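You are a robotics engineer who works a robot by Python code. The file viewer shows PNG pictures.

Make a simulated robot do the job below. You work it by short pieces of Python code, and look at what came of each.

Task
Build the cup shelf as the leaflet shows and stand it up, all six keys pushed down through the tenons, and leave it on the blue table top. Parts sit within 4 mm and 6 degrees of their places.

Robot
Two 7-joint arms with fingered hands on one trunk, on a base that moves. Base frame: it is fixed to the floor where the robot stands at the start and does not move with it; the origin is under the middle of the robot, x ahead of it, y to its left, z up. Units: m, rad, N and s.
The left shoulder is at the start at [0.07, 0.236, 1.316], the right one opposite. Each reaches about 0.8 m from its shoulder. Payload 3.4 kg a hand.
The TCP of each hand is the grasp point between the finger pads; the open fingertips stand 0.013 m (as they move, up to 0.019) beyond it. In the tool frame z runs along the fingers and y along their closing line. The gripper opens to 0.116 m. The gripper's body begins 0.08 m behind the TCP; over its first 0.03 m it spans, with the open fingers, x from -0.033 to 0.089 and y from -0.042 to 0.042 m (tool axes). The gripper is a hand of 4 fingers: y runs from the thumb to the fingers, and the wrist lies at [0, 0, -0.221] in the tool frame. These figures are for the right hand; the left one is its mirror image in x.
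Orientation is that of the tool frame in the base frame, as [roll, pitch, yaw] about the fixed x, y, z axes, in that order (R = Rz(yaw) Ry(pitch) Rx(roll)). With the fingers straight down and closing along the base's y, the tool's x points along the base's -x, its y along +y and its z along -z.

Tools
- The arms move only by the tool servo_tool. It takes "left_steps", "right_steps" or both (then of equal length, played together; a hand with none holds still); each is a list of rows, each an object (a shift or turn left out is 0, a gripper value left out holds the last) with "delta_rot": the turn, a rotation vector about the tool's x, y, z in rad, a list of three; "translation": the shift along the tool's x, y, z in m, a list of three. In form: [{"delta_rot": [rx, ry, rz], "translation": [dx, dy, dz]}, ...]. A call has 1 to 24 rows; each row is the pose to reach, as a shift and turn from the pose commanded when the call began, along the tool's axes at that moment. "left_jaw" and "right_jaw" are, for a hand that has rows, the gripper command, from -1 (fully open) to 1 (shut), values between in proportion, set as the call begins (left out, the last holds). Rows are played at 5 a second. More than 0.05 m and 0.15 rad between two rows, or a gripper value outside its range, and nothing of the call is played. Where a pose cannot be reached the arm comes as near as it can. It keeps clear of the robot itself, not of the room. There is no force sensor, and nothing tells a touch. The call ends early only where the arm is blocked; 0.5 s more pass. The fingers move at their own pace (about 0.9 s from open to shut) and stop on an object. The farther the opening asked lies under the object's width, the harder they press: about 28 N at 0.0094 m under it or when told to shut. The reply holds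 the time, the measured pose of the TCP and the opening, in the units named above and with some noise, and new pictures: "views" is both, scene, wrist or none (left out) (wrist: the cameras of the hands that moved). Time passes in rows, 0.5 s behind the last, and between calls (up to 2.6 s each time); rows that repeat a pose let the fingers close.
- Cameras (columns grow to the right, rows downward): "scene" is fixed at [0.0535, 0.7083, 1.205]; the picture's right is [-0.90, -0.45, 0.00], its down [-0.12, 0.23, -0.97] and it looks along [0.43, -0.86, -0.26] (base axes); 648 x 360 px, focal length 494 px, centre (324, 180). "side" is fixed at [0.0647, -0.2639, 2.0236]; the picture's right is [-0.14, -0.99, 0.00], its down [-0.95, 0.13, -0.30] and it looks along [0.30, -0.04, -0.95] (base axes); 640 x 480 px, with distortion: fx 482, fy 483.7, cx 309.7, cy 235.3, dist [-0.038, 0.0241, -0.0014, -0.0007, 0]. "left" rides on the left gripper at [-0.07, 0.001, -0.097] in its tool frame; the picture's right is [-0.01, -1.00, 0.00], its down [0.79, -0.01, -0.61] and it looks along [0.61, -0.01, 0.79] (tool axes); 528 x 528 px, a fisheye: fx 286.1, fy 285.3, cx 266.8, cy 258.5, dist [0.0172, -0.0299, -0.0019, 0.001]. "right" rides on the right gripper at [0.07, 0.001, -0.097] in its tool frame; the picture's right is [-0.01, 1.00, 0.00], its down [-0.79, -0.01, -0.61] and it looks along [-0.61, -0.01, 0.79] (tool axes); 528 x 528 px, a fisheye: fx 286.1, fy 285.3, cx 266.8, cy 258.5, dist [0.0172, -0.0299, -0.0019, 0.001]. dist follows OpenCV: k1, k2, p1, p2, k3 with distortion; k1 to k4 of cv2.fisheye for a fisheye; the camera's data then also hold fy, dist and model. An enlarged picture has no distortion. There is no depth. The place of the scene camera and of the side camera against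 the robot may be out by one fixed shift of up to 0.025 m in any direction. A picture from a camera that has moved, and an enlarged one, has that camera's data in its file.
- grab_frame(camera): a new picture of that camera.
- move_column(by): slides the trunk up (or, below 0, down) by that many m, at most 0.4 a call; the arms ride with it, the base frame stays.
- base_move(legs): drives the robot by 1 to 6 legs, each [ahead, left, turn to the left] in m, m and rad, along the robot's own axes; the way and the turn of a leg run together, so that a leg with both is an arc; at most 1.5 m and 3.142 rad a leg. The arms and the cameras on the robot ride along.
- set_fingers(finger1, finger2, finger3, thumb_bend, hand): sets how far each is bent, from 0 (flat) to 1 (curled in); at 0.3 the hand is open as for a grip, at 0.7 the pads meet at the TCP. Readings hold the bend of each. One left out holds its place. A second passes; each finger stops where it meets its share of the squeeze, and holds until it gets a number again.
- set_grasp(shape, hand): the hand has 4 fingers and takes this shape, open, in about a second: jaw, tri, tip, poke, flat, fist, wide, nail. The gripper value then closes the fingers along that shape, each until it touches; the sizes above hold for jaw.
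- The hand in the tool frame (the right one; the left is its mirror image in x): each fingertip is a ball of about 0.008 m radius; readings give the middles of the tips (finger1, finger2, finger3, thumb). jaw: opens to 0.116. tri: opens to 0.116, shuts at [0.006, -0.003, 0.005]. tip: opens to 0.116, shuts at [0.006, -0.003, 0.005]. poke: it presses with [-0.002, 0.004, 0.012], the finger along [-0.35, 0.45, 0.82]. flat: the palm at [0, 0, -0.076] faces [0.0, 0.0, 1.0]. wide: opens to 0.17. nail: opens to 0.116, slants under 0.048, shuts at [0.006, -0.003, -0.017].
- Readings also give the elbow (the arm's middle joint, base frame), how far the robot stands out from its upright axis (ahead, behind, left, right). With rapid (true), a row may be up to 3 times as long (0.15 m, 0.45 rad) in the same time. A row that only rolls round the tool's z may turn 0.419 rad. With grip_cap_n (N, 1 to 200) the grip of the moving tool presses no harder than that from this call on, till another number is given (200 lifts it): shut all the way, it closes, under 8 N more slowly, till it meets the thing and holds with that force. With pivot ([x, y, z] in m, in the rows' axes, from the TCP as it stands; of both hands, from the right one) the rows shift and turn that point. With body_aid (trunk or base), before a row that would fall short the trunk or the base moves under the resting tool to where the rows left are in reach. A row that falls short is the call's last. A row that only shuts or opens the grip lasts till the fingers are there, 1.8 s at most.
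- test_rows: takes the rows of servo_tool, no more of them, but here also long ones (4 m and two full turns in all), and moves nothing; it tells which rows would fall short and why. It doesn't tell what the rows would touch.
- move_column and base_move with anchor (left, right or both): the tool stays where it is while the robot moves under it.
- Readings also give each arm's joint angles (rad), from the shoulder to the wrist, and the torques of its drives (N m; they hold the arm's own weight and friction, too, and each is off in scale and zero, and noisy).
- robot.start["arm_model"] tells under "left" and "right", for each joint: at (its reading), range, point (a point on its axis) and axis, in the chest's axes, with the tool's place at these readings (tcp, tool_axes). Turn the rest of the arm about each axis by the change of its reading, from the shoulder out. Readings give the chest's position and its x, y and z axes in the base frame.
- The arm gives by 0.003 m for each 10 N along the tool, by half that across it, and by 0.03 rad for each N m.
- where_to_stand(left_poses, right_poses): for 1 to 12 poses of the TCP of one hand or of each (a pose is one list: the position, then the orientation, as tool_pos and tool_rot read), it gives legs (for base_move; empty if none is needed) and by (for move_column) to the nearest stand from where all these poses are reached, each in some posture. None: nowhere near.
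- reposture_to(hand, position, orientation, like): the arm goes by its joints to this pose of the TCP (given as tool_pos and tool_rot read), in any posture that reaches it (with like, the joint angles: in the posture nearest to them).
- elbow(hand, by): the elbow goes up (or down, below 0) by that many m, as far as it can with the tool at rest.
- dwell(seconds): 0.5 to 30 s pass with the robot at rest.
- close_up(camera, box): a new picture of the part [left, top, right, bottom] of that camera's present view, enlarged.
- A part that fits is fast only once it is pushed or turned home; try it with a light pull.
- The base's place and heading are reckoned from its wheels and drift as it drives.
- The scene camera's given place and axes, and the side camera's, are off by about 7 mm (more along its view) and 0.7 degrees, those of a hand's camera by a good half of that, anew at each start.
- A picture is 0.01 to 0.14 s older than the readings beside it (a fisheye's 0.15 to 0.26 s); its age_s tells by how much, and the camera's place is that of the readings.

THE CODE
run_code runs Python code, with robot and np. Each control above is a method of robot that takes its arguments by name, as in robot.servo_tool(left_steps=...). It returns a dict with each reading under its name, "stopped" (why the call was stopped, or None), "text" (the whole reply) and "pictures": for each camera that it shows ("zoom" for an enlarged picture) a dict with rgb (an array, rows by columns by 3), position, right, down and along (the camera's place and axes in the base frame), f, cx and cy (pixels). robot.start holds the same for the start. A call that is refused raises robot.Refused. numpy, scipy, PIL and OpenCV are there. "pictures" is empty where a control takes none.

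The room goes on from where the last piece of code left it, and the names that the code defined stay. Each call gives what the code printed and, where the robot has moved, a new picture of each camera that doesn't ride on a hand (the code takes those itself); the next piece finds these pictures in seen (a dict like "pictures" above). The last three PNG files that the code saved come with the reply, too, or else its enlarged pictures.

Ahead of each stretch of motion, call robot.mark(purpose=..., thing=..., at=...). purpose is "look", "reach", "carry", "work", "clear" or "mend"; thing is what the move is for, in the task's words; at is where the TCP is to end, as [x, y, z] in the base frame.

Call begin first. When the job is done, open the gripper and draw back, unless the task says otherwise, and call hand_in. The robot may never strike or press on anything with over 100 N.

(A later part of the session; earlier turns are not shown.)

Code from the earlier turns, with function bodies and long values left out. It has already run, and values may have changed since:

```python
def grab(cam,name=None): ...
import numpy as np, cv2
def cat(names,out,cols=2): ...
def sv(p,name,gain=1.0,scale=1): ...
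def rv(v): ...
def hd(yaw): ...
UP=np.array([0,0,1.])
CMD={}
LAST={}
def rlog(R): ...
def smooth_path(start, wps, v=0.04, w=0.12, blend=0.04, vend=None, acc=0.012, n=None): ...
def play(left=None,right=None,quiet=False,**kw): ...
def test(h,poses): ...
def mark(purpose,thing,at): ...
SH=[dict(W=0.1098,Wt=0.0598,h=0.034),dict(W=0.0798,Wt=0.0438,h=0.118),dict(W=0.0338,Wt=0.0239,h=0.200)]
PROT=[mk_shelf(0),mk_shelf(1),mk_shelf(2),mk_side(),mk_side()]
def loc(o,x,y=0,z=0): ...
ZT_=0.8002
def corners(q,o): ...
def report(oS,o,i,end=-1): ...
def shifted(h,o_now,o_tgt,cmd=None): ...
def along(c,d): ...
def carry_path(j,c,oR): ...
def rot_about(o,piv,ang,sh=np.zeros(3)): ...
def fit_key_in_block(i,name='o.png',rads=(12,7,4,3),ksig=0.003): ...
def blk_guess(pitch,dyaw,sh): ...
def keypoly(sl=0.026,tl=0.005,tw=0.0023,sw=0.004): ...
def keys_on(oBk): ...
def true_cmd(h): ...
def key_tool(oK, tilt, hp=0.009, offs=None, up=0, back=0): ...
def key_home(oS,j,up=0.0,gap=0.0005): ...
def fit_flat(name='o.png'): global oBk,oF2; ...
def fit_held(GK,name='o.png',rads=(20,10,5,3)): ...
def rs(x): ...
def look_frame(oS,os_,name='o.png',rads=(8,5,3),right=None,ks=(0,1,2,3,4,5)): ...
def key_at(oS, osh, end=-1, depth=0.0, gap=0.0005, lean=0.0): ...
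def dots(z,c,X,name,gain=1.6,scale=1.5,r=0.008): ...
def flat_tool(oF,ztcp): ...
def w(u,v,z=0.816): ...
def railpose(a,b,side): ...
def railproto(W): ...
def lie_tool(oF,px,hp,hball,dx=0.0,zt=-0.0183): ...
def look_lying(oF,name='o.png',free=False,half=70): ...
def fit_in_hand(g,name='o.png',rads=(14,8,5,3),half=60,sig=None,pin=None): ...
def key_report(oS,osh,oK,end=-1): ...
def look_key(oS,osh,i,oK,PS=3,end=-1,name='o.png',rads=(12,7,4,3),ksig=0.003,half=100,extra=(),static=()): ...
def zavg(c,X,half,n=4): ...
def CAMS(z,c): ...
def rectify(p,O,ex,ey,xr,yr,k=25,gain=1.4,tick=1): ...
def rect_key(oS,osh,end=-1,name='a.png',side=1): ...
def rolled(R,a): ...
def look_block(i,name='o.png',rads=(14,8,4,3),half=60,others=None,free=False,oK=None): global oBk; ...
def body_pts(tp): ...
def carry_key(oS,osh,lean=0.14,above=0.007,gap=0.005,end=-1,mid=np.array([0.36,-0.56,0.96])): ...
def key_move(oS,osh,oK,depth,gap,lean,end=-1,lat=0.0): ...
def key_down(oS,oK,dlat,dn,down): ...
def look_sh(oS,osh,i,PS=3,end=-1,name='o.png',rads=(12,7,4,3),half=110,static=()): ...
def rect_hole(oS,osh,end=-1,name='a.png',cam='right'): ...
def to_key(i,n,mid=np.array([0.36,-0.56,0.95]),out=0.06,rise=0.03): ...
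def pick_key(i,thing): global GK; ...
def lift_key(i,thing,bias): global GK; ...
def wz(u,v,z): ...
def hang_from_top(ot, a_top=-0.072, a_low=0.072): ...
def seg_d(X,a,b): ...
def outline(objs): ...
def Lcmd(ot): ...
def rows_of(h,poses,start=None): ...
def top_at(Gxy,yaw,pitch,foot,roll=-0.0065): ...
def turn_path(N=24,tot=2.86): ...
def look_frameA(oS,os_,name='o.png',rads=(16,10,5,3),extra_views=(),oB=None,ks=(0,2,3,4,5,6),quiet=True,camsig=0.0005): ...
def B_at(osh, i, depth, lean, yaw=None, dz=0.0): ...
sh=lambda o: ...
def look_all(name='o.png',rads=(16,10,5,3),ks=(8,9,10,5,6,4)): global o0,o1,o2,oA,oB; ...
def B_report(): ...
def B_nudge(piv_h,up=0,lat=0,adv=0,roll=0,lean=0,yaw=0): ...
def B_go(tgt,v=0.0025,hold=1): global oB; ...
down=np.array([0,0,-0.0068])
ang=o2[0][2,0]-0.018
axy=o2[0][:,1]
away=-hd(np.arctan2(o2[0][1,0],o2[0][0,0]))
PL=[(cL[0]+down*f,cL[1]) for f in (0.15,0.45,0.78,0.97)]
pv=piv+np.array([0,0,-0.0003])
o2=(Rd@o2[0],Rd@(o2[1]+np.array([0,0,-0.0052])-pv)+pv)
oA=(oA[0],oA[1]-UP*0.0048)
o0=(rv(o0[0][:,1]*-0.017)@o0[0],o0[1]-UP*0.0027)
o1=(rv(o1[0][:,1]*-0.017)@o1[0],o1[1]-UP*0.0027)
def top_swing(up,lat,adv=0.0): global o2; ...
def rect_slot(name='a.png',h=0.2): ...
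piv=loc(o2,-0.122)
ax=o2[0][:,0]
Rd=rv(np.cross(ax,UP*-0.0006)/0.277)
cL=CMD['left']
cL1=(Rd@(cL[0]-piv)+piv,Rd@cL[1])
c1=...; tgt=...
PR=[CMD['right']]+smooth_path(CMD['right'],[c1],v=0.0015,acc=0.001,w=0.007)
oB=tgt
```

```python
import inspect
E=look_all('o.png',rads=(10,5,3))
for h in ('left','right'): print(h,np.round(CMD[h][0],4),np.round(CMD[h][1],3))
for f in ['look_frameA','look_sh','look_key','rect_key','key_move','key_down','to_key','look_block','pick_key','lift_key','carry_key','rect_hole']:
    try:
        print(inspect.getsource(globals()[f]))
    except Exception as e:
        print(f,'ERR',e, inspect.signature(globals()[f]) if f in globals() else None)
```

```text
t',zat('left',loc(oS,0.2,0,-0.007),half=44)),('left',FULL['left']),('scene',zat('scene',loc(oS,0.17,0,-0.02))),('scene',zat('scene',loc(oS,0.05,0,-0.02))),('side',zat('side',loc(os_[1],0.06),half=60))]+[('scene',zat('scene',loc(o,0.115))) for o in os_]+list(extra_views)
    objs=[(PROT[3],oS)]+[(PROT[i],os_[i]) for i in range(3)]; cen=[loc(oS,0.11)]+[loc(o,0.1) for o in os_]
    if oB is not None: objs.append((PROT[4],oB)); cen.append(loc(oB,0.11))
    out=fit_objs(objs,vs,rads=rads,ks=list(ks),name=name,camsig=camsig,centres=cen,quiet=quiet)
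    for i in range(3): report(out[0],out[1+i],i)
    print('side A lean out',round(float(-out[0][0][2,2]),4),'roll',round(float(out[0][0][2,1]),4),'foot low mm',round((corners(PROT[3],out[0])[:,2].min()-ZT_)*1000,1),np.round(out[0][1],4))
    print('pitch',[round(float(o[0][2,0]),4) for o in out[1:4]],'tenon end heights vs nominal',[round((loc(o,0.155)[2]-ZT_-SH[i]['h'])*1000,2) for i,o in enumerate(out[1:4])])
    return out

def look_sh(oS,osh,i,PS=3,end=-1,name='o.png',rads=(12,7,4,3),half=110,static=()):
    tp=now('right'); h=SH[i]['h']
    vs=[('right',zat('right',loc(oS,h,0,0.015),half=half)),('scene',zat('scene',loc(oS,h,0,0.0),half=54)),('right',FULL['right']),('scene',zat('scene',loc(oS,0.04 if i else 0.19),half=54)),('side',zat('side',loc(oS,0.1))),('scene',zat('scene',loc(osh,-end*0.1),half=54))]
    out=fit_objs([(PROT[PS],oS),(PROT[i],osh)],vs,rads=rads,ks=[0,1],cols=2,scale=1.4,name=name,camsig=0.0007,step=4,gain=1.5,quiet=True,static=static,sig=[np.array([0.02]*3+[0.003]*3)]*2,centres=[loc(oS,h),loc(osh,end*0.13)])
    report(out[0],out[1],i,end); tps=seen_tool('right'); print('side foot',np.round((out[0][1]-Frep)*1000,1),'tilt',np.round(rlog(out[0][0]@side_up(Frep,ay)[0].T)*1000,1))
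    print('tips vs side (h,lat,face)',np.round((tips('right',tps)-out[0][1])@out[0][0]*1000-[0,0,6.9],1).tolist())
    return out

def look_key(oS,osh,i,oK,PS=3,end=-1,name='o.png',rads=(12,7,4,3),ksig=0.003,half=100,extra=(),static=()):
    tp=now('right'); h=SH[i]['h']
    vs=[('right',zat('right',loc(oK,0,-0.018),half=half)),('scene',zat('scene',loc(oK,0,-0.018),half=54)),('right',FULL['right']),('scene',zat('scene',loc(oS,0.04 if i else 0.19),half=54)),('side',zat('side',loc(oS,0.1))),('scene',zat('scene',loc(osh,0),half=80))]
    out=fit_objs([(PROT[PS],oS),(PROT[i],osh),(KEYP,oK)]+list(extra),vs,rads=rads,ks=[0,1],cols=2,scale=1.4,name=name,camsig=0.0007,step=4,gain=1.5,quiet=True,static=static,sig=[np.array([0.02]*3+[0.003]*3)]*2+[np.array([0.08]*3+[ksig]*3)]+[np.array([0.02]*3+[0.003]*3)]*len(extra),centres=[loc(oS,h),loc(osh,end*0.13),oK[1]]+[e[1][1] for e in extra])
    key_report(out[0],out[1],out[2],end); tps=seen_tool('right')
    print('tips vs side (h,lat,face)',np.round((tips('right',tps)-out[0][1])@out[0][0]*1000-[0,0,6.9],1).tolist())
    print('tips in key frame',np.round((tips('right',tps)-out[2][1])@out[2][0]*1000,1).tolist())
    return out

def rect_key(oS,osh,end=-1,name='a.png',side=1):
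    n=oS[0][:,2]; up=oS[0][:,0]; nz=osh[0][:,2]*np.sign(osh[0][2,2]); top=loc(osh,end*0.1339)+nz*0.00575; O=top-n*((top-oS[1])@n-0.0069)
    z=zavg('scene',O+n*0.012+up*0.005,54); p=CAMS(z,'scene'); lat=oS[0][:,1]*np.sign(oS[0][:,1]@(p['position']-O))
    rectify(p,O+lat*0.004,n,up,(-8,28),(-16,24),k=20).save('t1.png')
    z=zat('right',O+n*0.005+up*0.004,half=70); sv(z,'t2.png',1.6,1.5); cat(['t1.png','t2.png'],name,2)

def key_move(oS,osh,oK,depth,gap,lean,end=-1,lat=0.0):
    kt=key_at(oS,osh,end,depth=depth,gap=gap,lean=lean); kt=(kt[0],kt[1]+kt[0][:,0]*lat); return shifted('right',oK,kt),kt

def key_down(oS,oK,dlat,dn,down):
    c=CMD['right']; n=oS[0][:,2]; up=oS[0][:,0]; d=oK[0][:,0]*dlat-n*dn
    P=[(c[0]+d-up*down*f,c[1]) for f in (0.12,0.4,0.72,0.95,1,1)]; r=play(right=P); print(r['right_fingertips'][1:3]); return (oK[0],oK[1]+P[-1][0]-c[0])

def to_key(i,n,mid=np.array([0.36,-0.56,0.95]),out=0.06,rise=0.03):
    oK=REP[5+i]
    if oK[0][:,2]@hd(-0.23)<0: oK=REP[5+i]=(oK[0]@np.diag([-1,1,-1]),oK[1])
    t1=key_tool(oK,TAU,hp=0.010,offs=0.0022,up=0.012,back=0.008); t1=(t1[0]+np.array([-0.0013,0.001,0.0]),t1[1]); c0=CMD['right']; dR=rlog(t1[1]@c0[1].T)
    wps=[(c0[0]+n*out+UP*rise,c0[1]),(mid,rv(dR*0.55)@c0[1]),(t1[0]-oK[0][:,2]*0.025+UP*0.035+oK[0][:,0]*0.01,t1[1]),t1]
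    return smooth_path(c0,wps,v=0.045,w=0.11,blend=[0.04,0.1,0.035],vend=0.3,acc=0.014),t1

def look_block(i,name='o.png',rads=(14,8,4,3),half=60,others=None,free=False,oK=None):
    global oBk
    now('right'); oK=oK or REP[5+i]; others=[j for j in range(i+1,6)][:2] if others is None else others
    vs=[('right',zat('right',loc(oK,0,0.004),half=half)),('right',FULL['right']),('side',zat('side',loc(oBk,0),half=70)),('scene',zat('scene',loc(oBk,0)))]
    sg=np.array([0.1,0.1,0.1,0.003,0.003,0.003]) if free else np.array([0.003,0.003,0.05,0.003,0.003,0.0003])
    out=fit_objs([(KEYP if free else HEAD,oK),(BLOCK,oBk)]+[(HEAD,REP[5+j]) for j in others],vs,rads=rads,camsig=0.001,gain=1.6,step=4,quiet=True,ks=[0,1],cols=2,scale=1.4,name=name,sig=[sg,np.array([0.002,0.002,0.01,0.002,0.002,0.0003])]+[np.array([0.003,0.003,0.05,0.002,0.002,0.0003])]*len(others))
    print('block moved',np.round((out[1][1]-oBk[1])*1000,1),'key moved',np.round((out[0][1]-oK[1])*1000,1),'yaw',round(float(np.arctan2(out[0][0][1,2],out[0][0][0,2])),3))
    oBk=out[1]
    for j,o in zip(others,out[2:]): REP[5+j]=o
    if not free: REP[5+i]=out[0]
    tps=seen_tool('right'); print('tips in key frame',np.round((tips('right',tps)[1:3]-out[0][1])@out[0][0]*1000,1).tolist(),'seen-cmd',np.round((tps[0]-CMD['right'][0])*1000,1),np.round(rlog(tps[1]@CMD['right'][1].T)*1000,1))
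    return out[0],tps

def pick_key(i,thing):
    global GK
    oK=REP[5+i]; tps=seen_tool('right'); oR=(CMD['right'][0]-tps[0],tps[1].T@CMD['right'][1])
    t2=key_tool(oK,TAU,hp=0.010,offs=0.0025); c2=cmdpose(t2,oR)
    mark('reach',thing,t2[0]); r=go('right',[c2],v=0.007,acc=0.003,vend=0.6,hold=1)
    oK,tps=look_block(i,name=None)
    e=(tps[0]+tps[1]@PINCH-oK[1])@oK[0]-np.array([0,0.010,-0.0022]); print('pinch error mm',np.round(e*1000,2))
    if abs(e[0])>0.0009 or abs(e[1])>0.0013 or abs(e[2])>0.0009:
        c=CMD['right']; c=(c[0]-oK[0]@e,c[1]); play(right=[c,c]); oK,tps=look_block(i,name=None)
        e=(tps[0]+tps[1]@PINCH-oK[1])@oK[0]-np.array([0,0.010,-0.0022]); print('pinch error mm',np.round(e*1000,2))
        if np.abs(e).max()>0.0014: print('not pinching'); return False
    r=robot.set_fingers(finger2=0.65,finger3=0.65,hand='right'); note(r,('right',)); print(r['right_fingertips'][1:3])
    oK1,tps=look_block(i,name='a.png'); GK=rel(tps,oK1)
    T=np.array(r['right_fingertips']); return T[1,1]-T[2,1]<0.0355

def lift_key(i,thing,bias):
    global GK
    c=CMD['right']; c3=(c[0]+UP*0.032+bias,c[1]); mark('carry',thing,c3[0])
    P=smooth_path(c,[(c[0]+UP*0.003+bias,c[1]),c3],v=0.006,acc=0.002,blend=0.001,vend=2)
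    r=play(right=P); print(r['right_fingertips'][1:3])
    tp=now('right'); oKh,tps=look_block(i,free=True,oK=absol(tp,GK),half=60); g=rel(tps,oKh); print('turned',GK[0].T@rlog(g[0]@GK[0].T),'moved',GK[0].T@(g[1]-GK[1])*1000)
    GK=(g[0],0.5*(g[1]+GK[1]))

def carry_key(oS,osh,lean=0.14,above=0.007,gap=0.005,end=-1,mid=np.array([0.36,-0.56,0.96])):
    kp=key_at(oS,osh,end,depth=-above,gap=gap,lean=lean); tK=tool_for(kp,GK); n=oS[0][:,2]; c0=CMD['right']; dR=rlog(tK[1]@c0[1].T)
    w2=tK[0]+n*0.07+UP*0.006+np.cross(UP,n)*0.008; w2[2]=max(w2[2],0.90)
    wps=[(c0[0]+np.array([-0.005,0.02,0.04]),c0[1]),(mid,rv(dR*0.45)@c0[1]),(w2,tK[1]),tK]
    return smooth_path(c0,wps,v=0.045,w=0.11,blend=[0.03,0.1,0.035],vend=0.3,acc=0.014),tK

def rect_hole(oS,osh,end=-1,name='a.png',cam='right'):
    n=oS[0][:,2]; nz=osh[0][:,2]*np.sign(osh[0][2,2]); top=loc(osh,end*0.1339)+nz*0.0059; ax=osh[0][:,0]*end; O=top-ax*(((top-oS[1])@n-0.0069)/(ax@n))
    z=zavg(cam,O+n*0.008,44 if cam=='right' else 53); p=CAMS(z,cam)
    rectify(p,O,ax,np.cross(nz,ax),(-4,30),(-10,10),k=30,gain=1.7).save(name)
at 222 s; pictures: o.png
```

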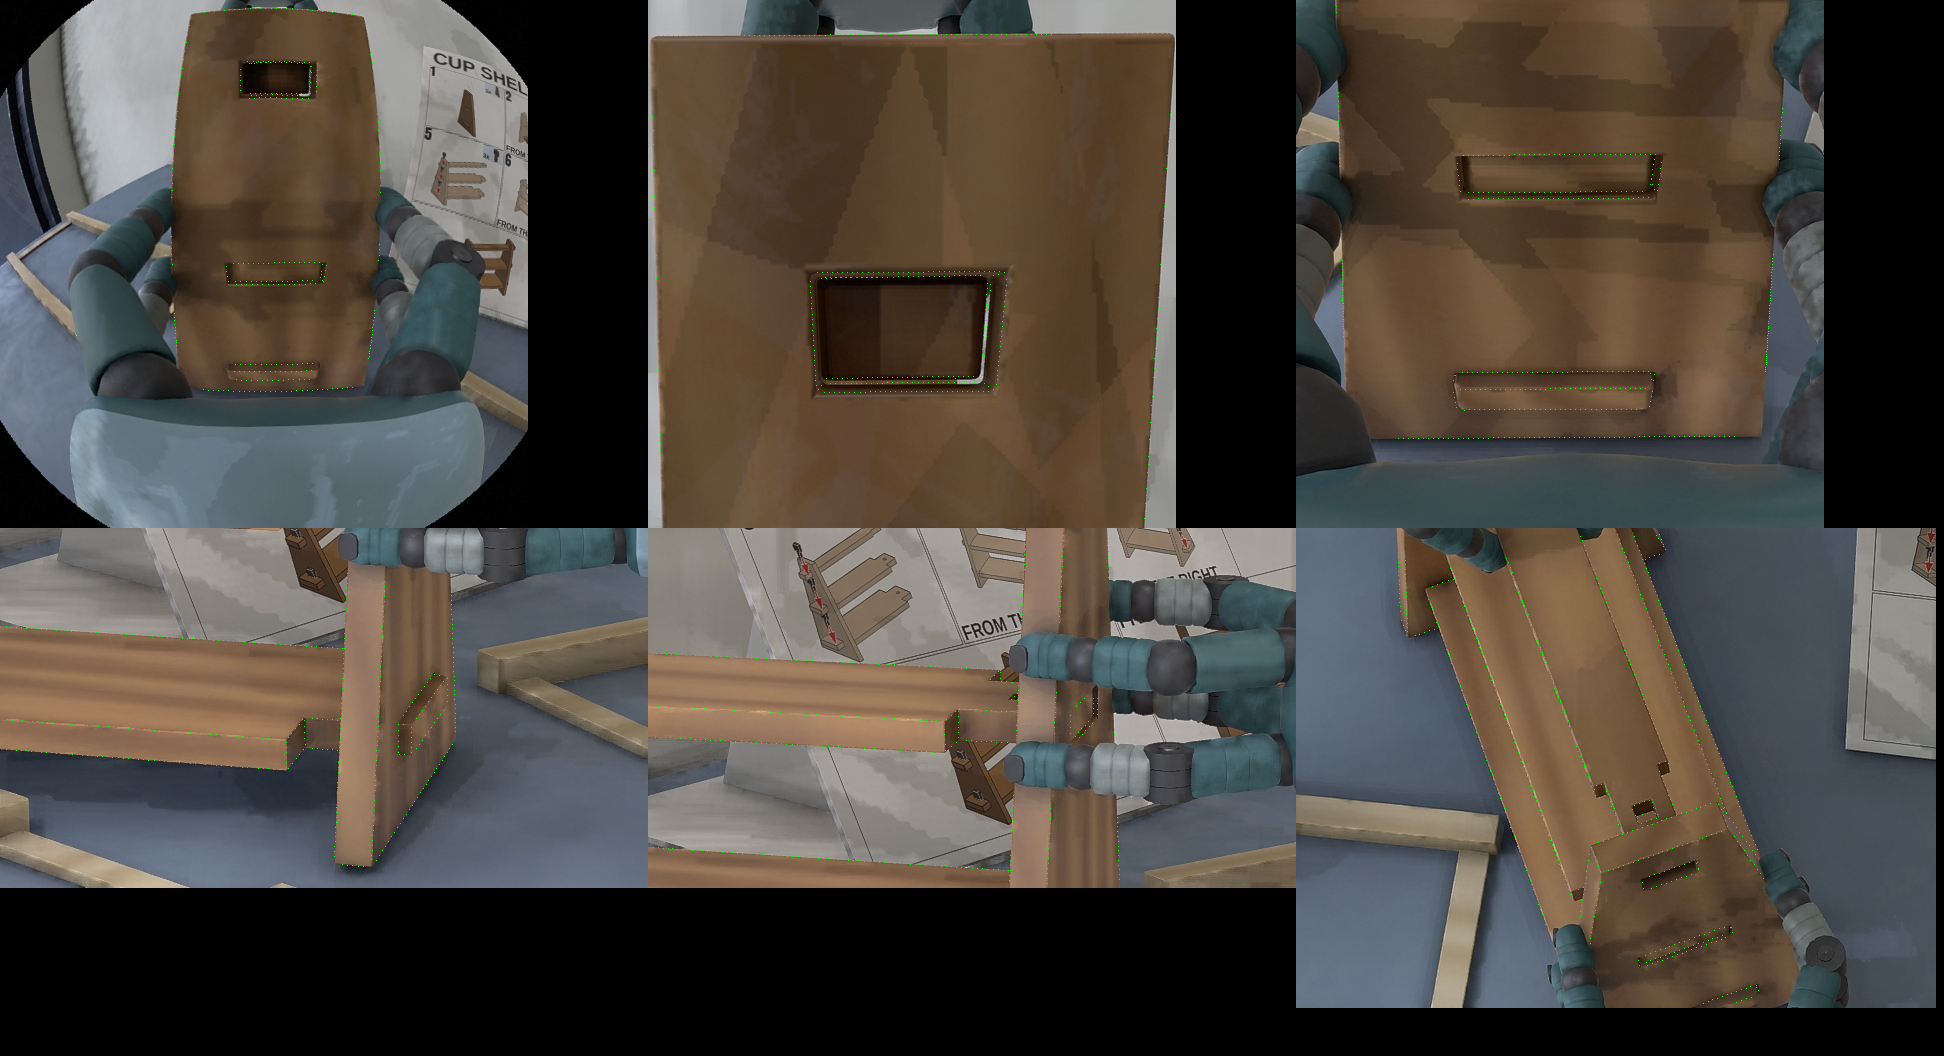

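```python
for i,o in enumerate((o0,o1,o2)): report(oA,o,i)
E=B_report()
print('A lean',-oA[0][2,2],'roll',oA[0][2,1],oA[1],'foot low',(corners(PROT[3],oA)[:,2].min()-ZT_)*1000)
print('B roll',oB[0][2,1], 'B yaw',np.arctan2(-oB[0][1,2],-oB[0][0,2]),'A yaw',np.arctan2(oA[0][1,2],oA[0][0,2]))
for o in (o0,o1,o2): print('yaw',np.arctan2(-o[0][1,0],-o[0][0,0]),'pitch',o[0][2,0],'z ends',(loc(o,-0.122)[2]-ZT_)*1000,(loc(o,0.122)[2]-ZT_)*1000, np.round(o[1],4))
for h in ('left','right'): print(h,np.round(CMD[h][0],4),np.round(CMD[h][1],3).tolist())
print(SH)
print({k:v for k,v in LAST.items() if k not in ('text','pictures')})
sv(seen['scene'] if 'scene' in seen else grab('scene'),'s.png',1.2,2)
```

```text
tenon tip: out/left/up mm [1.1  0.16 2.24]  roll/pitch/yaw mrad [ 4.2 67.5 -2.7]
tenon tip: out/left/up mm [ 1.05 -0.16  2.26]  roll/pitch/yaw mrad [ 4.  66.3 -1.2]
tenon tip: out/left/up mm [ 0.82 -0.25  2.13]  roll/pitch/yaw mrad [ 6.8 63.8  0.2]
tenon 0 end vs slot: up -0.04 lateral 0.79 depth 18.78 | pitch 10 yaw 5 roll 7
tenon 1 end vs slot: up 0.08 lateral 0.84 depth 12.24 | pitch 11 yaw 3 roll 6
tenon 2 end vs slot: up 0.48 lateral 0.66 depth 5.68 | pitch 14 yaw 2 roll 9
side B lean away 0.0019 foot low mm 1.8 [ 0.5066 -0.2189  0.8025]
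A lean 0.07530476373957716 roll -0.0036888352420054505 [ 0.764  -0.1627  0.8002] foot low -0.7459531625929605
B roll 0.005978730387221531 B yaw 0.21660709910072512 A yaw 0.21476416717000477
yaw 0.21200454996241228 pitch 0.007925020591175055 z ends 34.01814783584911 35.95185286009583 [ 0.6463 -0.1883  0.8352]
yaw 0.21347429936968043 pitch 0.009074979145720127 z ends 117.83977233661125 120.05406724816703 [ 0.6525 -0.1871  0.9191]
yaw 0.21493460517817944 pitch 0.011614077585322761 z ends 199.5414281166482 202.3752630474669 [ 0.6589 -0.1862  1.0012]
left [ 0.6909 -0.1794  1.0017] [[0.976, 0.215, -0.034], [0.216, -0.976, 0.007], [-0.031, -0.014, -0.999]]
right [ 0.5021 -0.2196  0.9348] [[0.007, 0.215, 0.977], [-0.007, -0.977, 0.215], [1.0, -0.009, -0.005]]
[{'W': 0.1098, 'Wt': 0.0598, 'h': 0.034}, {'W': 0.0798, 'Wt': 0.0438, 'h': 0.118}, {'W': 0.0338, 'Wt': 0.0239, 'h': 0.2}]
{'stopped': None, 'time': 221.6, 'left_tool_pos': [0.689, -0.1793, 1.0026], 'left_tool_rot': [-3.128, 0.036, 0.219], 'left_opening': 0.029, 'left_shape': 'jaw', 'left_bend': [0.6, 0.6, 0.61, 0.6], 'left_fingertips': [[-0.0193, 0.0217, 0.0045], [0.0197, 0.0223, 0.0038], [0.0193, -0.0206, 0.0042], [-0.0183, -0.0204, 0.0036]], 'left_joint angles': [1.717, 0.702, -1.564, 1.03, -1.506, 1.744, 2.627], 'left_joint torques': [16.18, -0.48, 6.03, -0.66, -0.25, 0.25, 0.07], 'left_elbow': [0.4695, 0.0261, 1.1849], 'right_tool_pos': [0.5012, -0.219, 0.9343], 'right_tool_rot': [-2.157, -1.566, -0.772], 'right_opening': 0.0848, 'right_shape': 'nail', 'right_bend': [0.42, 0.37, 0.38, 0.43], 'right_fingertips': [[0.0181, 0.0479, 0.0049], [-0.0191, 0.0551, 0.005], [-0.0195, -0.0533, 0.0046], [0.0192, -0.0473, 0.005]], 'right_joint angles': [0.211, 0.052, -1.1, 1.798, -0.824, -0.504, 2.559], 'right_joint torques': [7.08,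 -7.76, 1.66, 7.68, -0.6, 0.79, 0.05], 'right_elbow': [0.04, -0.4406, 0.8824], 'trunk travel left (down, up)': [-0.655, 0.285], 'robot x, y, heading': [0.0255, -0.1774, -0.508], 'stands out': [0.646, 0.263, 0.452, 0.3], 'chest position': [0.0279, -0.1783, 1.1479], 'chest axes': [[0.8764, -0.4817, -0.003], [0.4817, 0.8764, -0.0013], [0.0033, -0.0003, 1.0]], 'arm_model': {'left': {'at': [1.60727, 0.06213, -1.21475, 1.08996, -1.7099, 1.90276, -0.55973], 'range': [[-1.15192, 2.96706], [-0.40143, 2.56563], [-2.56563, 2.56563], [0.03491, 2.51327], [-2.86234, 2.86234], [-2.00713, 2.00713], [-3.00197, 3.00197]], 'point': [[0.0667, 0.1714, 0.0], [0.0667, 0.2383, -0.0001], [0.1485, 0.2434, 0.003], [0.3407, 0.2285, 0.0206], [0.4141, 0.1648, 0.0489], [0.5175, -0.0003, 0.1171], [0.5177, -0.0005, 0.0621]], 'axis': [[0.0, -1.0, 0.0017], [-0.039, 0.0017, 0.9992], [-0.9973, -0.0622, -0.0388], [0.0582, -0.3494, -0.9352], [-0.5009, 0.8001, -0.3301], [0.8472, 0.5313, 0.0024], [-0.0044, 0.0026, 1.0]], 'slides': [False, False, False, False, False, False, False], 'tcp': [0.5184, -0.0009, -0.1043], 'tool_axes': [[-1.0, -0.0004, -0.0044], [-0.0004, 1.0, -0.0026], [0.0044, -0.0026, -1.0]]}, 'right': {'at': [1.4961, 0.47665, 1.76348, 2.00643, 1.69995, 1.45665, -0.92625], 'range': [[-1.15192, 2.96706], [-0.40143, 2.56563], [-2.56563, 2.56563], [0.03491, 2.51327], [-2.86234, 2.86234], [-2.00713, 2.00713], [-3.00197, 3.00197]], 'point': [[0.0666, -0.167, 0.0005], [0.0666, -0.2339, 0.0007], [0.1394, -0.2715, -0.0045], [0.2958, -0.3844, -0.0212], [0.2361, -0.4649, -0.0359], [0.0723, -0.5881, -0.0598], [0.0725, -0.5883, -0.1148]], 'axis': [[0.0, -1.0, 0.0017], [-0.0721, -0.0017, -0.9974], [0.8862, -0.4589, -0.0633], [0.0168, 0.1685, -0.9856], [-0.7937, -0.5972, -0.1156], [0.6008, -0.7994, 0.0043], [0.0041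, -0.0024, -1.0]], 'slides': [False, False, False, False, False, False, False], 'tcp': [0.0732, -0.5887, -0.2812], 'tool_axes': [[-1.0, 0.0, -0.0041], [0.0, 1.0, -0.0024], [0.0041, -0.0024, -1.0]]}}, "left joints allow a turn about the tool's z of": [5.585, -0.349], "right joints allow a turn about the tool's z of": [0.873, -5.76]}
at 222 s; pictures: s.png
```

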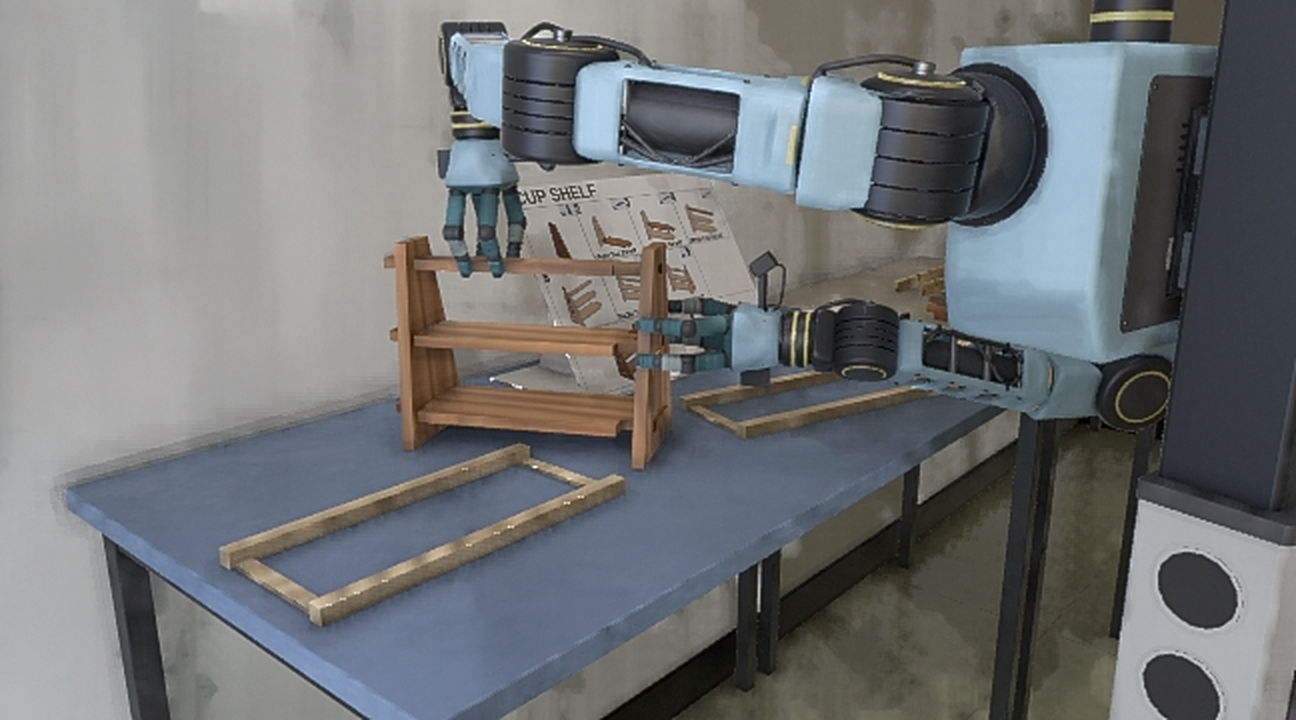

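```python
def interp_pose(c0,c1,f):
    return (c0[0]+(c1[0]-c0[0])*f, rv(rlog(c1[1]@c0[1].T)*f)@c0[1])
def both_go(o2t,oBt,fs,thing='second side, onto the free tenons'):
    global o2,oB
    cL0,cR0=CMD['left'],CMD['right']; cL=shifted('left',o2,o2t); cR=shifted('right',oB,oBt)
    print('left',np.round((cL[0]-cL0[0])*1000,1),np.round(rlog(cL[1]@cL0[1].T)*1000,1),'right',np.round((cR[0]-cR0[0])*1000,1),np.round(rlog(cR[1]@cR0[1].T)*1000,1))
    PL=[interp_pose(cL0,cL,f) for f in fs]; PR=[interp_pose(cR0,cR,f) for f in fs]
    return PL,PR
ax=o2[0][:,0]; axh=np.r_[ax[:2],0]; axh/=np.linalg.norm(axh)
piv=loc(o2,-0.122); Rd=rv(np.cross(axh,UP)*(-0.007))
o2t=(Rd@o2[0],Rd@(o2[1]-piv)+piv+axh*0.0142)
oBt=B_nudge(0.118,up=-0.0012,lat=0.0004,adv=0.0135,roll=0,lean=-0.001)
print('pitch target',o2t[0][2,0],(loc(o2t,0.122)[2]-ZT_)*1000,'B',oBt[1],-oBt[0][2,2])
fs=[0.04,0.13,0.26,0.41,0.56,0.71,0.85,0.95,1,1]
PL,PR=both_go(o2t,oBt,fs)
print(test('left',PL)); print(test('right',PR))
```

```text
pitch target 0.0046143223239695575 200.6673227636968 B [ 0.5196 -0.2156  0.8013] 0.0009059775852282576
left [-13.9  -3.   -0.6] [ 1.5 -6.8  0. ] right [13.1  3.3 -1.2] [-0.2  1.   0. ]
every row is in reach
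left fingertips at the last pose, as now bent (base frame): [[0.663, -0.208, 0.997], [0.7, -0.2, 0.996], [0.691, -0.158, 0.997], [0.654, -0.166, 0.998]]
{'stopped': None, 'text': 'every row is in reach\nleft fingertips at the last pose, as now bent (base frame): [[0.663, -0.208, 0.997], [0.7, -0.2, 0.996], [0.691, -0.158, 0.997], [0.654, -0.166, 0.998]]', 'every row is in reach': '', 'left fingertips at the last pose, as now bent (base frame)': [[0.663, -0.208, 0.997], [0.7, -0.2, 0.996], [0.691, -0.158, 0.997], [0.654, -0.166, 0.998]], 'pictures': {}}
every row is in reach
right fingertips at the last pose, as now bent (base frame): [[0.531, -0.263, 0.952], [0.532, -0.269, 0.914], [0.509, -0.163, 0.915], [0.51, -0.17, 0.953]]
{'stopped': None, 'text': 'every row is in reach\nright fingertips at the last pose, as now bent (base frame): [[0.531, -0.263, 0.952], [0.532, -0.269, 0.914], [0.509, -0.163, 0.915], [0.51, -0.17, 0.953]]', 'every row is in reach': '', 'right fingertips at the last pose, as now bent (base frame)': [[0.531, -0.263, 0.952], [0.532, -0.269, 0.914], [0.509, -0.163, 0.915], [0.51, -0.17, 0.953]], 'pictures': {}}
at 222 s; pictures: scene, side
```

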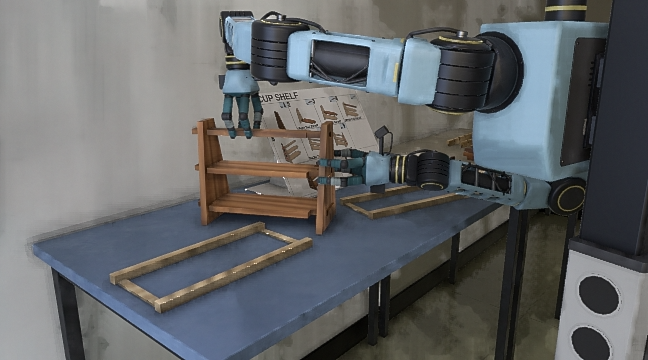

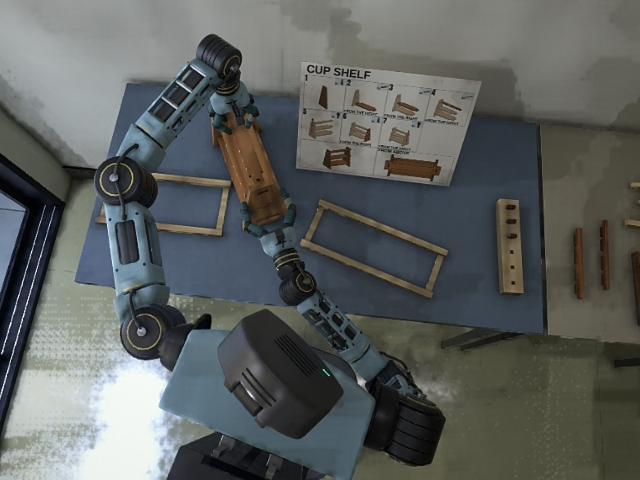

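```python
mark('work','second side, onto the free tenons',PR[-1][0])
r=play(left=PL,right=PR)
o2=o2t; oB=oBt
# predicted: A upright, lower shelves moved
nA=np.r_[oA[0][:2,2],0]; nA/=np.linalg.norm(nA)
RA=rv(np.cross(UP,nA)*(-0.071))@oA[0]; oA=(RA,oA[1])
def mv_sh(o,h):
    piv=loc(o,-0.122); Rd=rv(np.cross(axh,UP)*(-0.005)); return (Rd@o[0],Rd@(o[1]-piv)+piv+axh*0.071*h)
o0=mv_sh(o0,0.034); o1=mv_sh(o1,0.118)
E=look_all('o.png',rads=(16,10,5,3))
print(r['left_joint torques'],r['right_joint torques'])
```

```text
t=223.9 left p=[ 0.677  -0.1829  1.0028] open=0.0290 err_mm=[-0.  -0.5  1.7] err_mrad=[3. 3. 0.] q= [ 1.72  0.74 -1.56  1.13 -1.5   1.74  2.69]
t=223.9 right p=[ 0.5156 -0.2166  0.9342] open=0.0849 err_mm=[ 0.4 -0.3  0.5] err_mrad=[-4.  1. -1.] q= [ 0.24  0.01 -1.09  1.74 -0.81 -0.49  2.56]
fit [231 0.41][210 0.38][440 0.26][532 0.28][647 0.31][353 0.23][322 0.26][336 0.25][254 0.50][230 0.16][370 0.36][500 0.34] inl 0.92
cams {'left': [0.9, 1.0, 0.2], 'scene': [-0.1, 0.2, 0.1], 'side': [0.0, -0.2, -0.1], 'right': [-0.3, -1.0, -0.4]}
tenon tip: out/left/up mm [ 0.22  0.15 -0.21]  roll/pitch/yaw mrad [-1.6 -0.1 -1.5]
tenon tip: out/left/up mm [ 0.39  0.05 -0.09]  roll/pitch/yaw mrad [-1.9 -0.4 -1.2]
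tenon tip: out/left/up mm [1.11 0.14 0.5 ]  roll/pitch/yaw mrad [-11.8   1.7   3.7]
side A lean out 0.006 roll 0.0015 foot low mm -0.6 [ 0.7647 -0.1627  0.7997]
pitch [0.0061, 0.0064, 0.0043] tenon end heights vs nominal [np.float64(0.99), np.float64(1.21), np.float64(1.15)]
tenon 0 end vs slot: up -0.35 lateral 0.28 depth 32.93 | pitch -1 yaw 7 roll 5
tenon 1 end vs slot: up -0.14 lateral 0.86 depth 33.21 | pitch -1 yaw 6 roll 5
tenon 2 end vs slot: up -0.20 lateral -0.18 depth 34.03 | pitch -3 yaw 2 roll -5
side B lean away -0.0073 foot low mm 0.7 [ 0.5192 -0.2156  0.8014]
[14.63, -0.61, 6.34, -0.28, -0.12, 0.0, 0.06] [6.94, -8.48, 2.11, 8.08, -0.74, 1.05, 0.09]
at 224 s; pictures: scene, side, o.png
```

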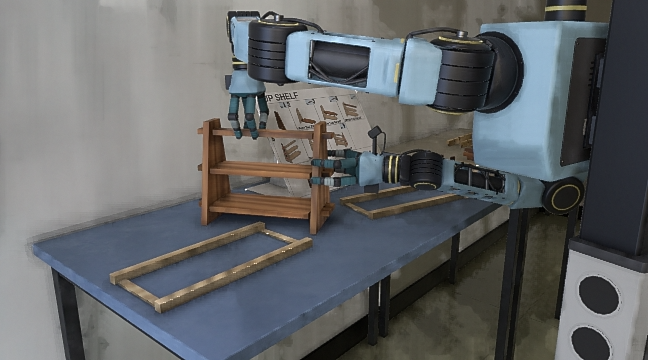

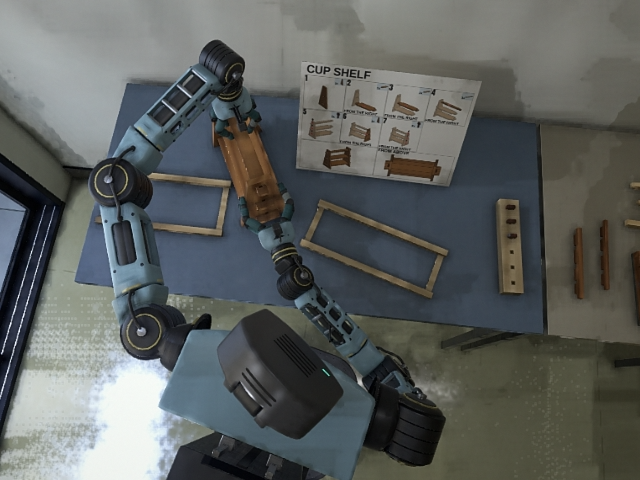

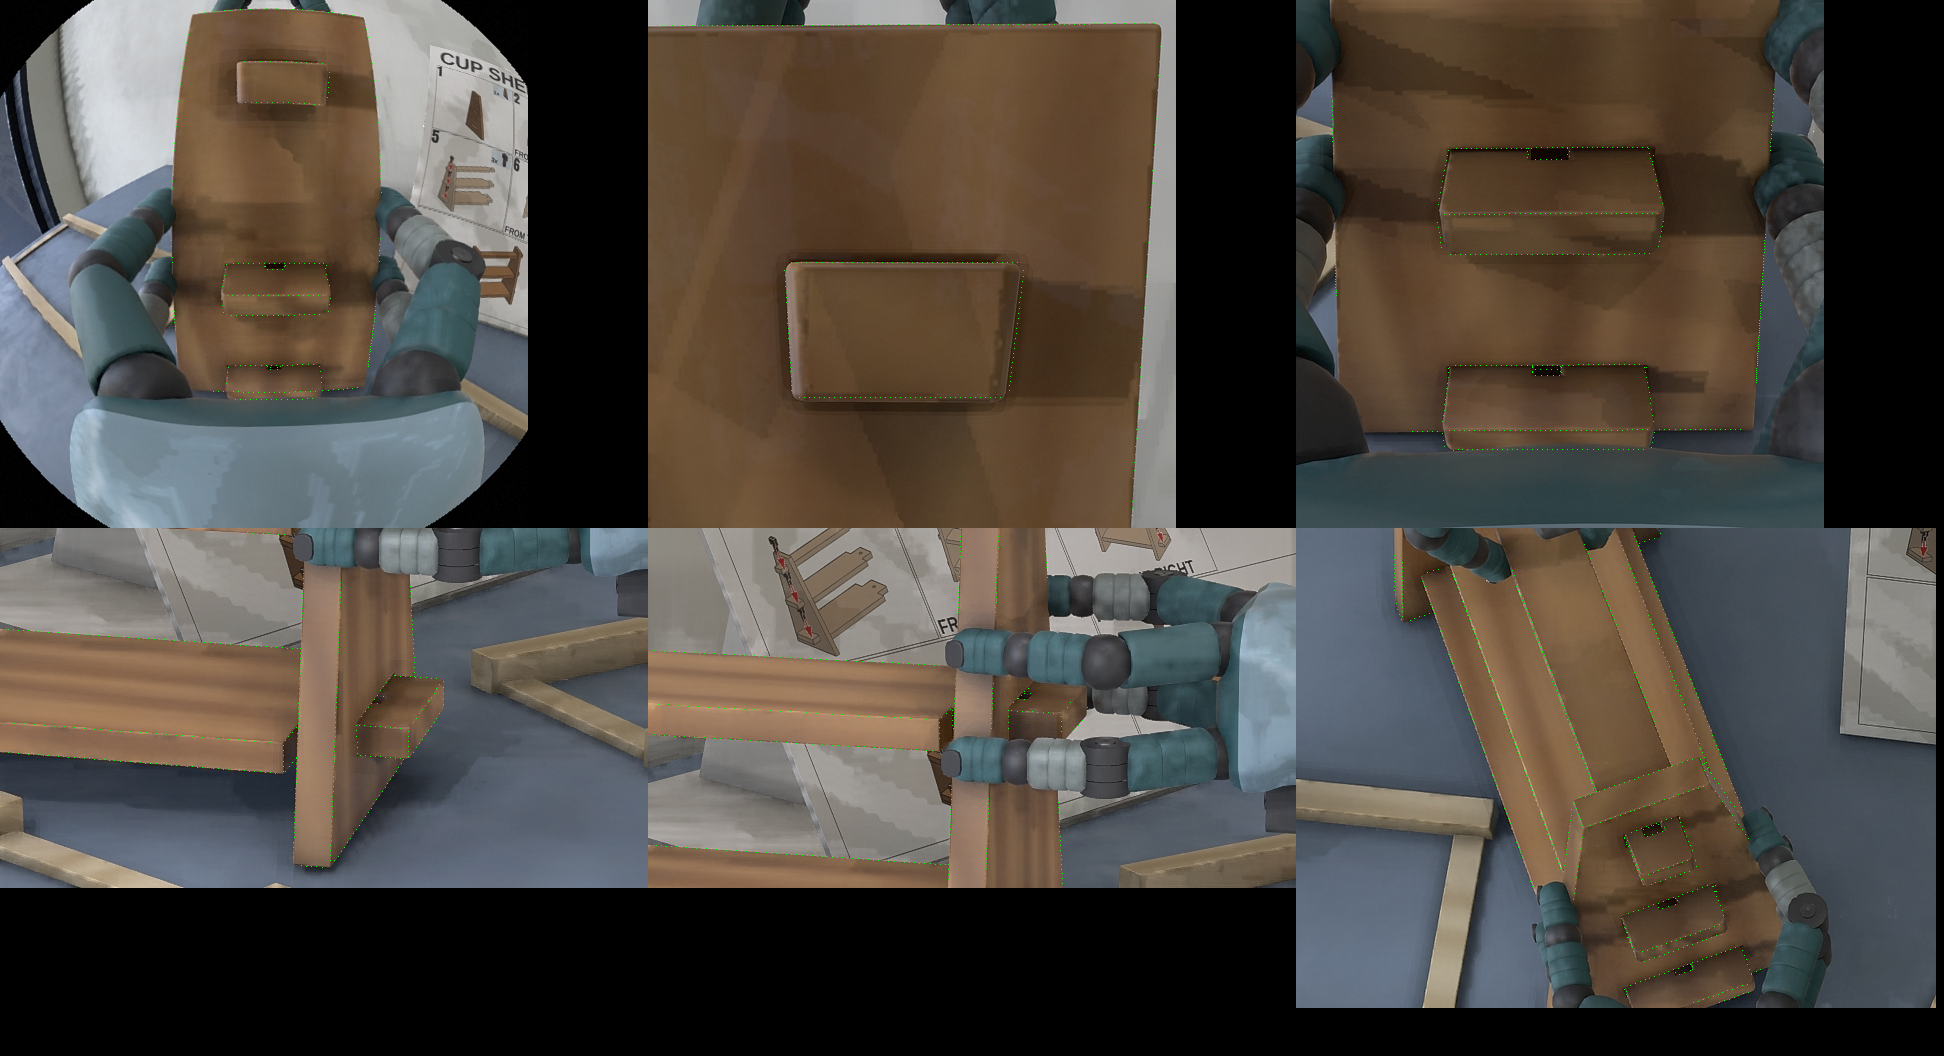

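```python
oBt=B_nudge(0.118,up=-0.0010,lat=0.0002,adv=0.0079,roll=0,lean=0.006,yaw=-0.003)
print('target lean away',-oBt[0][2,2],oBt[1])
o2t=(o2[0],o2[1]-UP*0.0003)
PL,PR=both_go(o2t,oBt,[0.08,0.25,0.48,0.7,0.88,1,1,1])
mark('work','second side, pushed home on the tenons',PR[-1][0])
r=play(right=PR)
oB=(oBt[0],oBt[1]+axh*0.001)
E=look_all('o.png',rads=(12,8,5,3))
print(r['right_joint torques'])
```

```text
target lean away -0.0012620494453650173 [ 0.5275 -0.2135  0.8003]
left [-0.   0.  -0.3] [-0. -0. -0.] right [ 7.6  1.9 -1.1] [ 1.3 -5.9 -3. ]
t=225.6 right p=[ 0.5222 -0.2149  0.9332] open=0.0846 err_mm=[-0.6 -0.5  0.6] err_mrad=[-7. -1. -0.] q= [ 0.25 -0.   -1.09  1.71 -0.84 -0.48  2.59]
fit [233 0.43][213 0.26][451 0.24][525 0.29][668 0.32][355 0.21][312 0.28][332 0.24][250 0.59][183 0.34][359 0.38][545 0.32] inl 0.92
cams {'left': [0.6, 1.1, 0.3], 'scene': [-0.0, 0.1, 0.2], 'side': [0.0, -0.2, -0.0], 'right': [-0.7, -0.7, -1.4]}
tenon tip: out/left/up mm [ 0.6  -0.1  -0.12]  roll/pitch/yaw mrad [-2.9 -0.6 -2.4]
tenon tip: out/left/up mm [ 0.71 -0.18  0.04]  roll/pitch/yaw mrad [-2.4 -0.4 -1.6]
tenon tip: out/left/up mm [ 1.31 -0.3   0.64]  roll/pitch/yaw mrad [-10.1  -0.3   3.4]
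side A lean out 0.0027 roll 0.0022 foot low mm -0.7 [ 0.766  -0.1627  0.7996]
pitch [0.0033, 0.0031, 0.003] tenon end heights vs nominal [np.float64(0.24), np.float64(0.36), np.float64(0.91)]
tenon 0 end vs slot: up -0.11 lateral 0.42 depth 39.59 | pitch 4 yaw 4 roll 4
tenon 1 end vs slot: up 0.02 lateral 0.81 depth 39.42 | pitch 4 yaw 4 roll 4
tenon 2 end vs slot: up 0.57 lateral -0.07 depth 39.74 | pitch 4 yaw -1 roll -4
side B lean away 0.0007 foot low mm 0.0 [ 0.5267 -0.2142  0.8006]
[8.11, -7.7, 2.02, 7.65, -0.53, 0.83, 0.12]
at 226 s; pictures: scene, side, o.png
```

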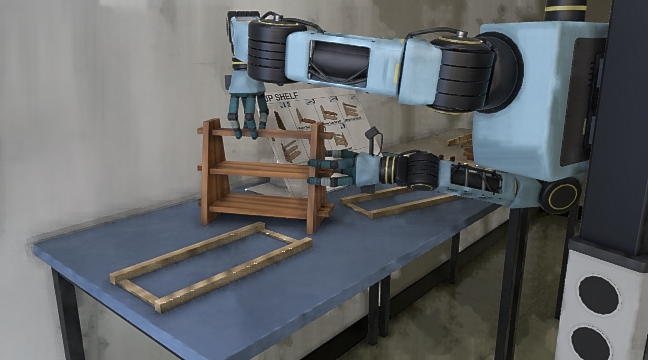

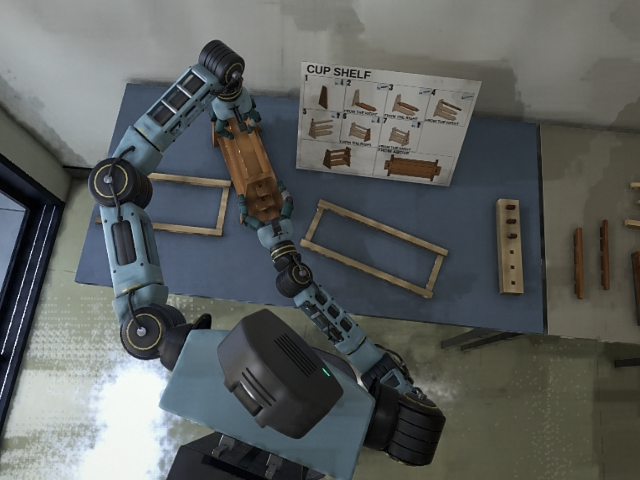

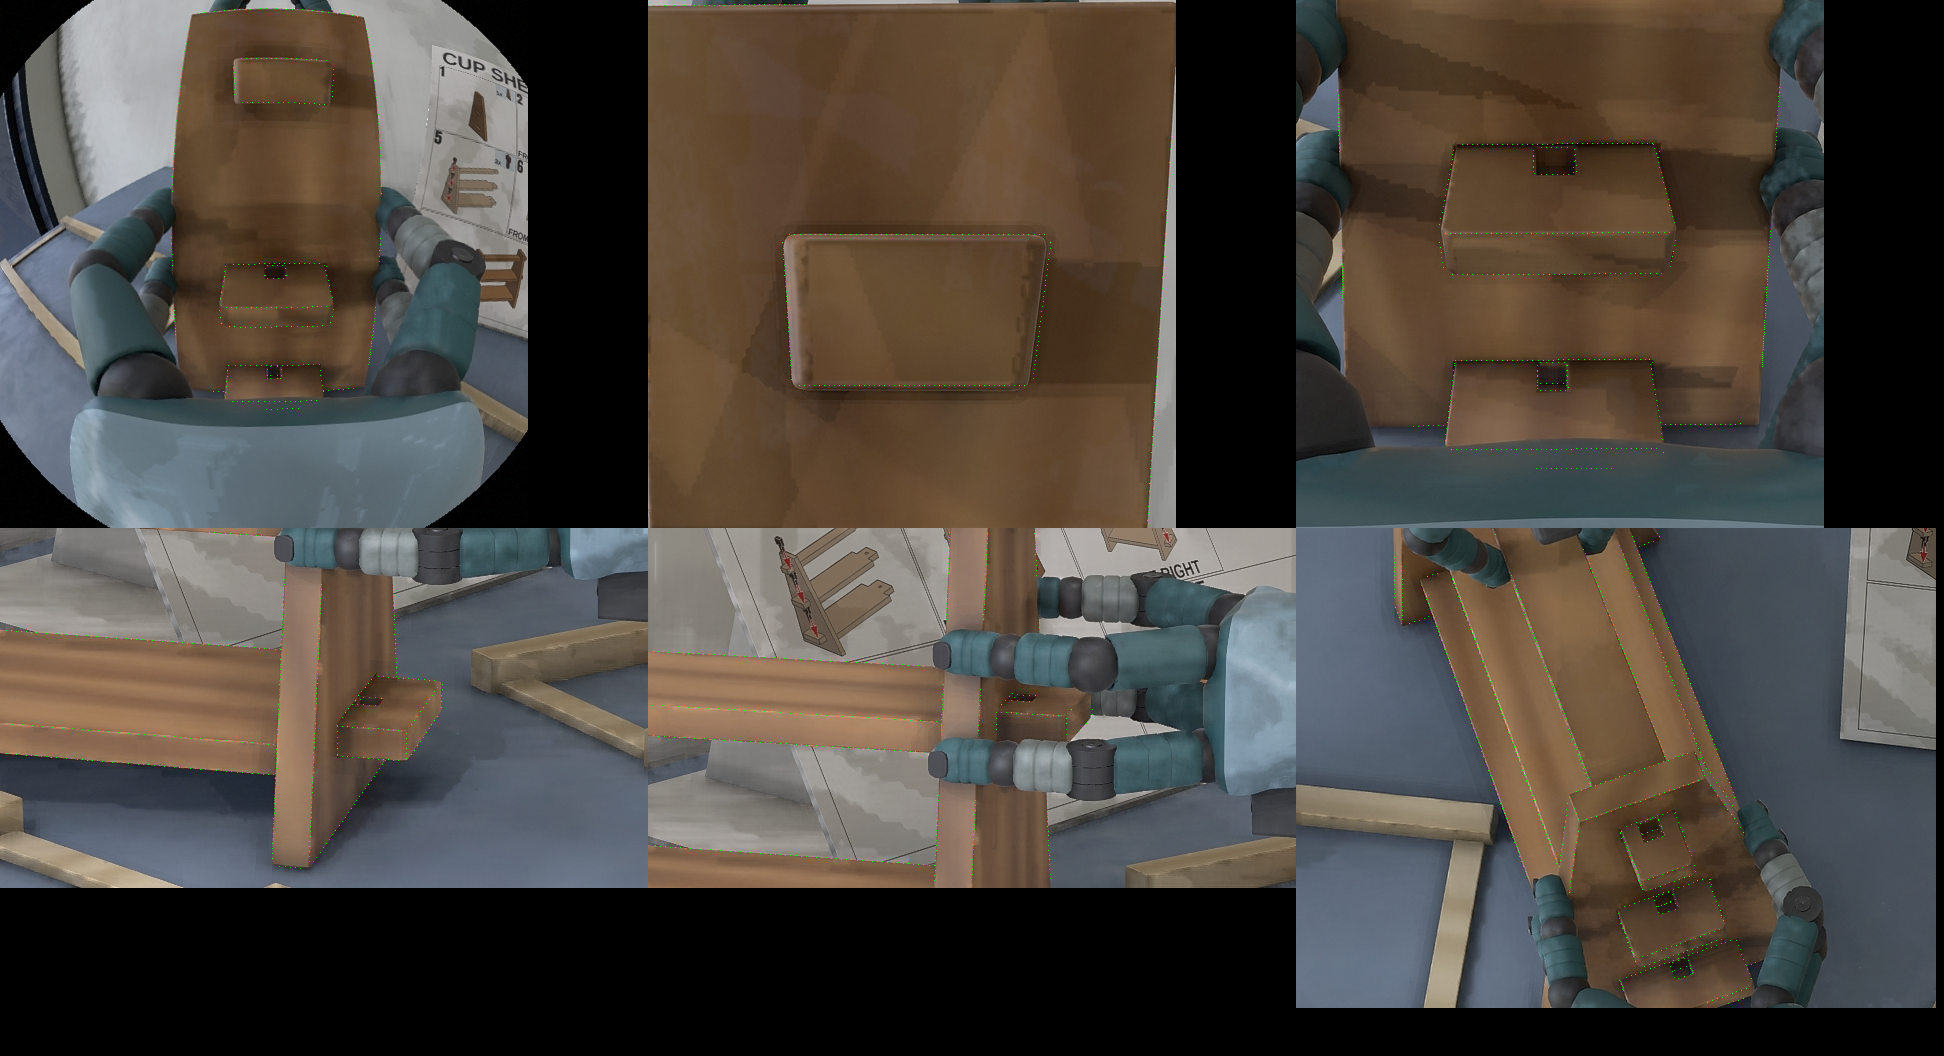

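```python
rect_hole(oB,o0,end=1,name='h0.png'); rect_hole(oB,o1,end=1,name='h1.png'); rect_hole(oB,o2,end=1,name='h2.png',cam='side')
cat(['h0.png','h1.png','h2.png'],'a.png',2)
z=zavg('scene',loc(oB,0.2,0,-0.007),54); sv(z,'t1.png',1.5,1.4)
z=zavg('scene',loc(oB,0.034,0.05,-0.007),54); sv(z,'t2.png',1.5,1.4)
z=zavg('scene',loc(oB,0.118,0.04,-0.007),54); sv(z,'t3.png',1.5,1.4)
z=zavg('scene',loc(oA,0.118,0.0,-0.007),120); sv(z,'t4.png',1.5,1.4)
cat(['t1.png','t2.png','t3.png','t4.png'],'b.png',2)
```

```text
at 226 s; pictures: t3.png, t4.png, b.png
```

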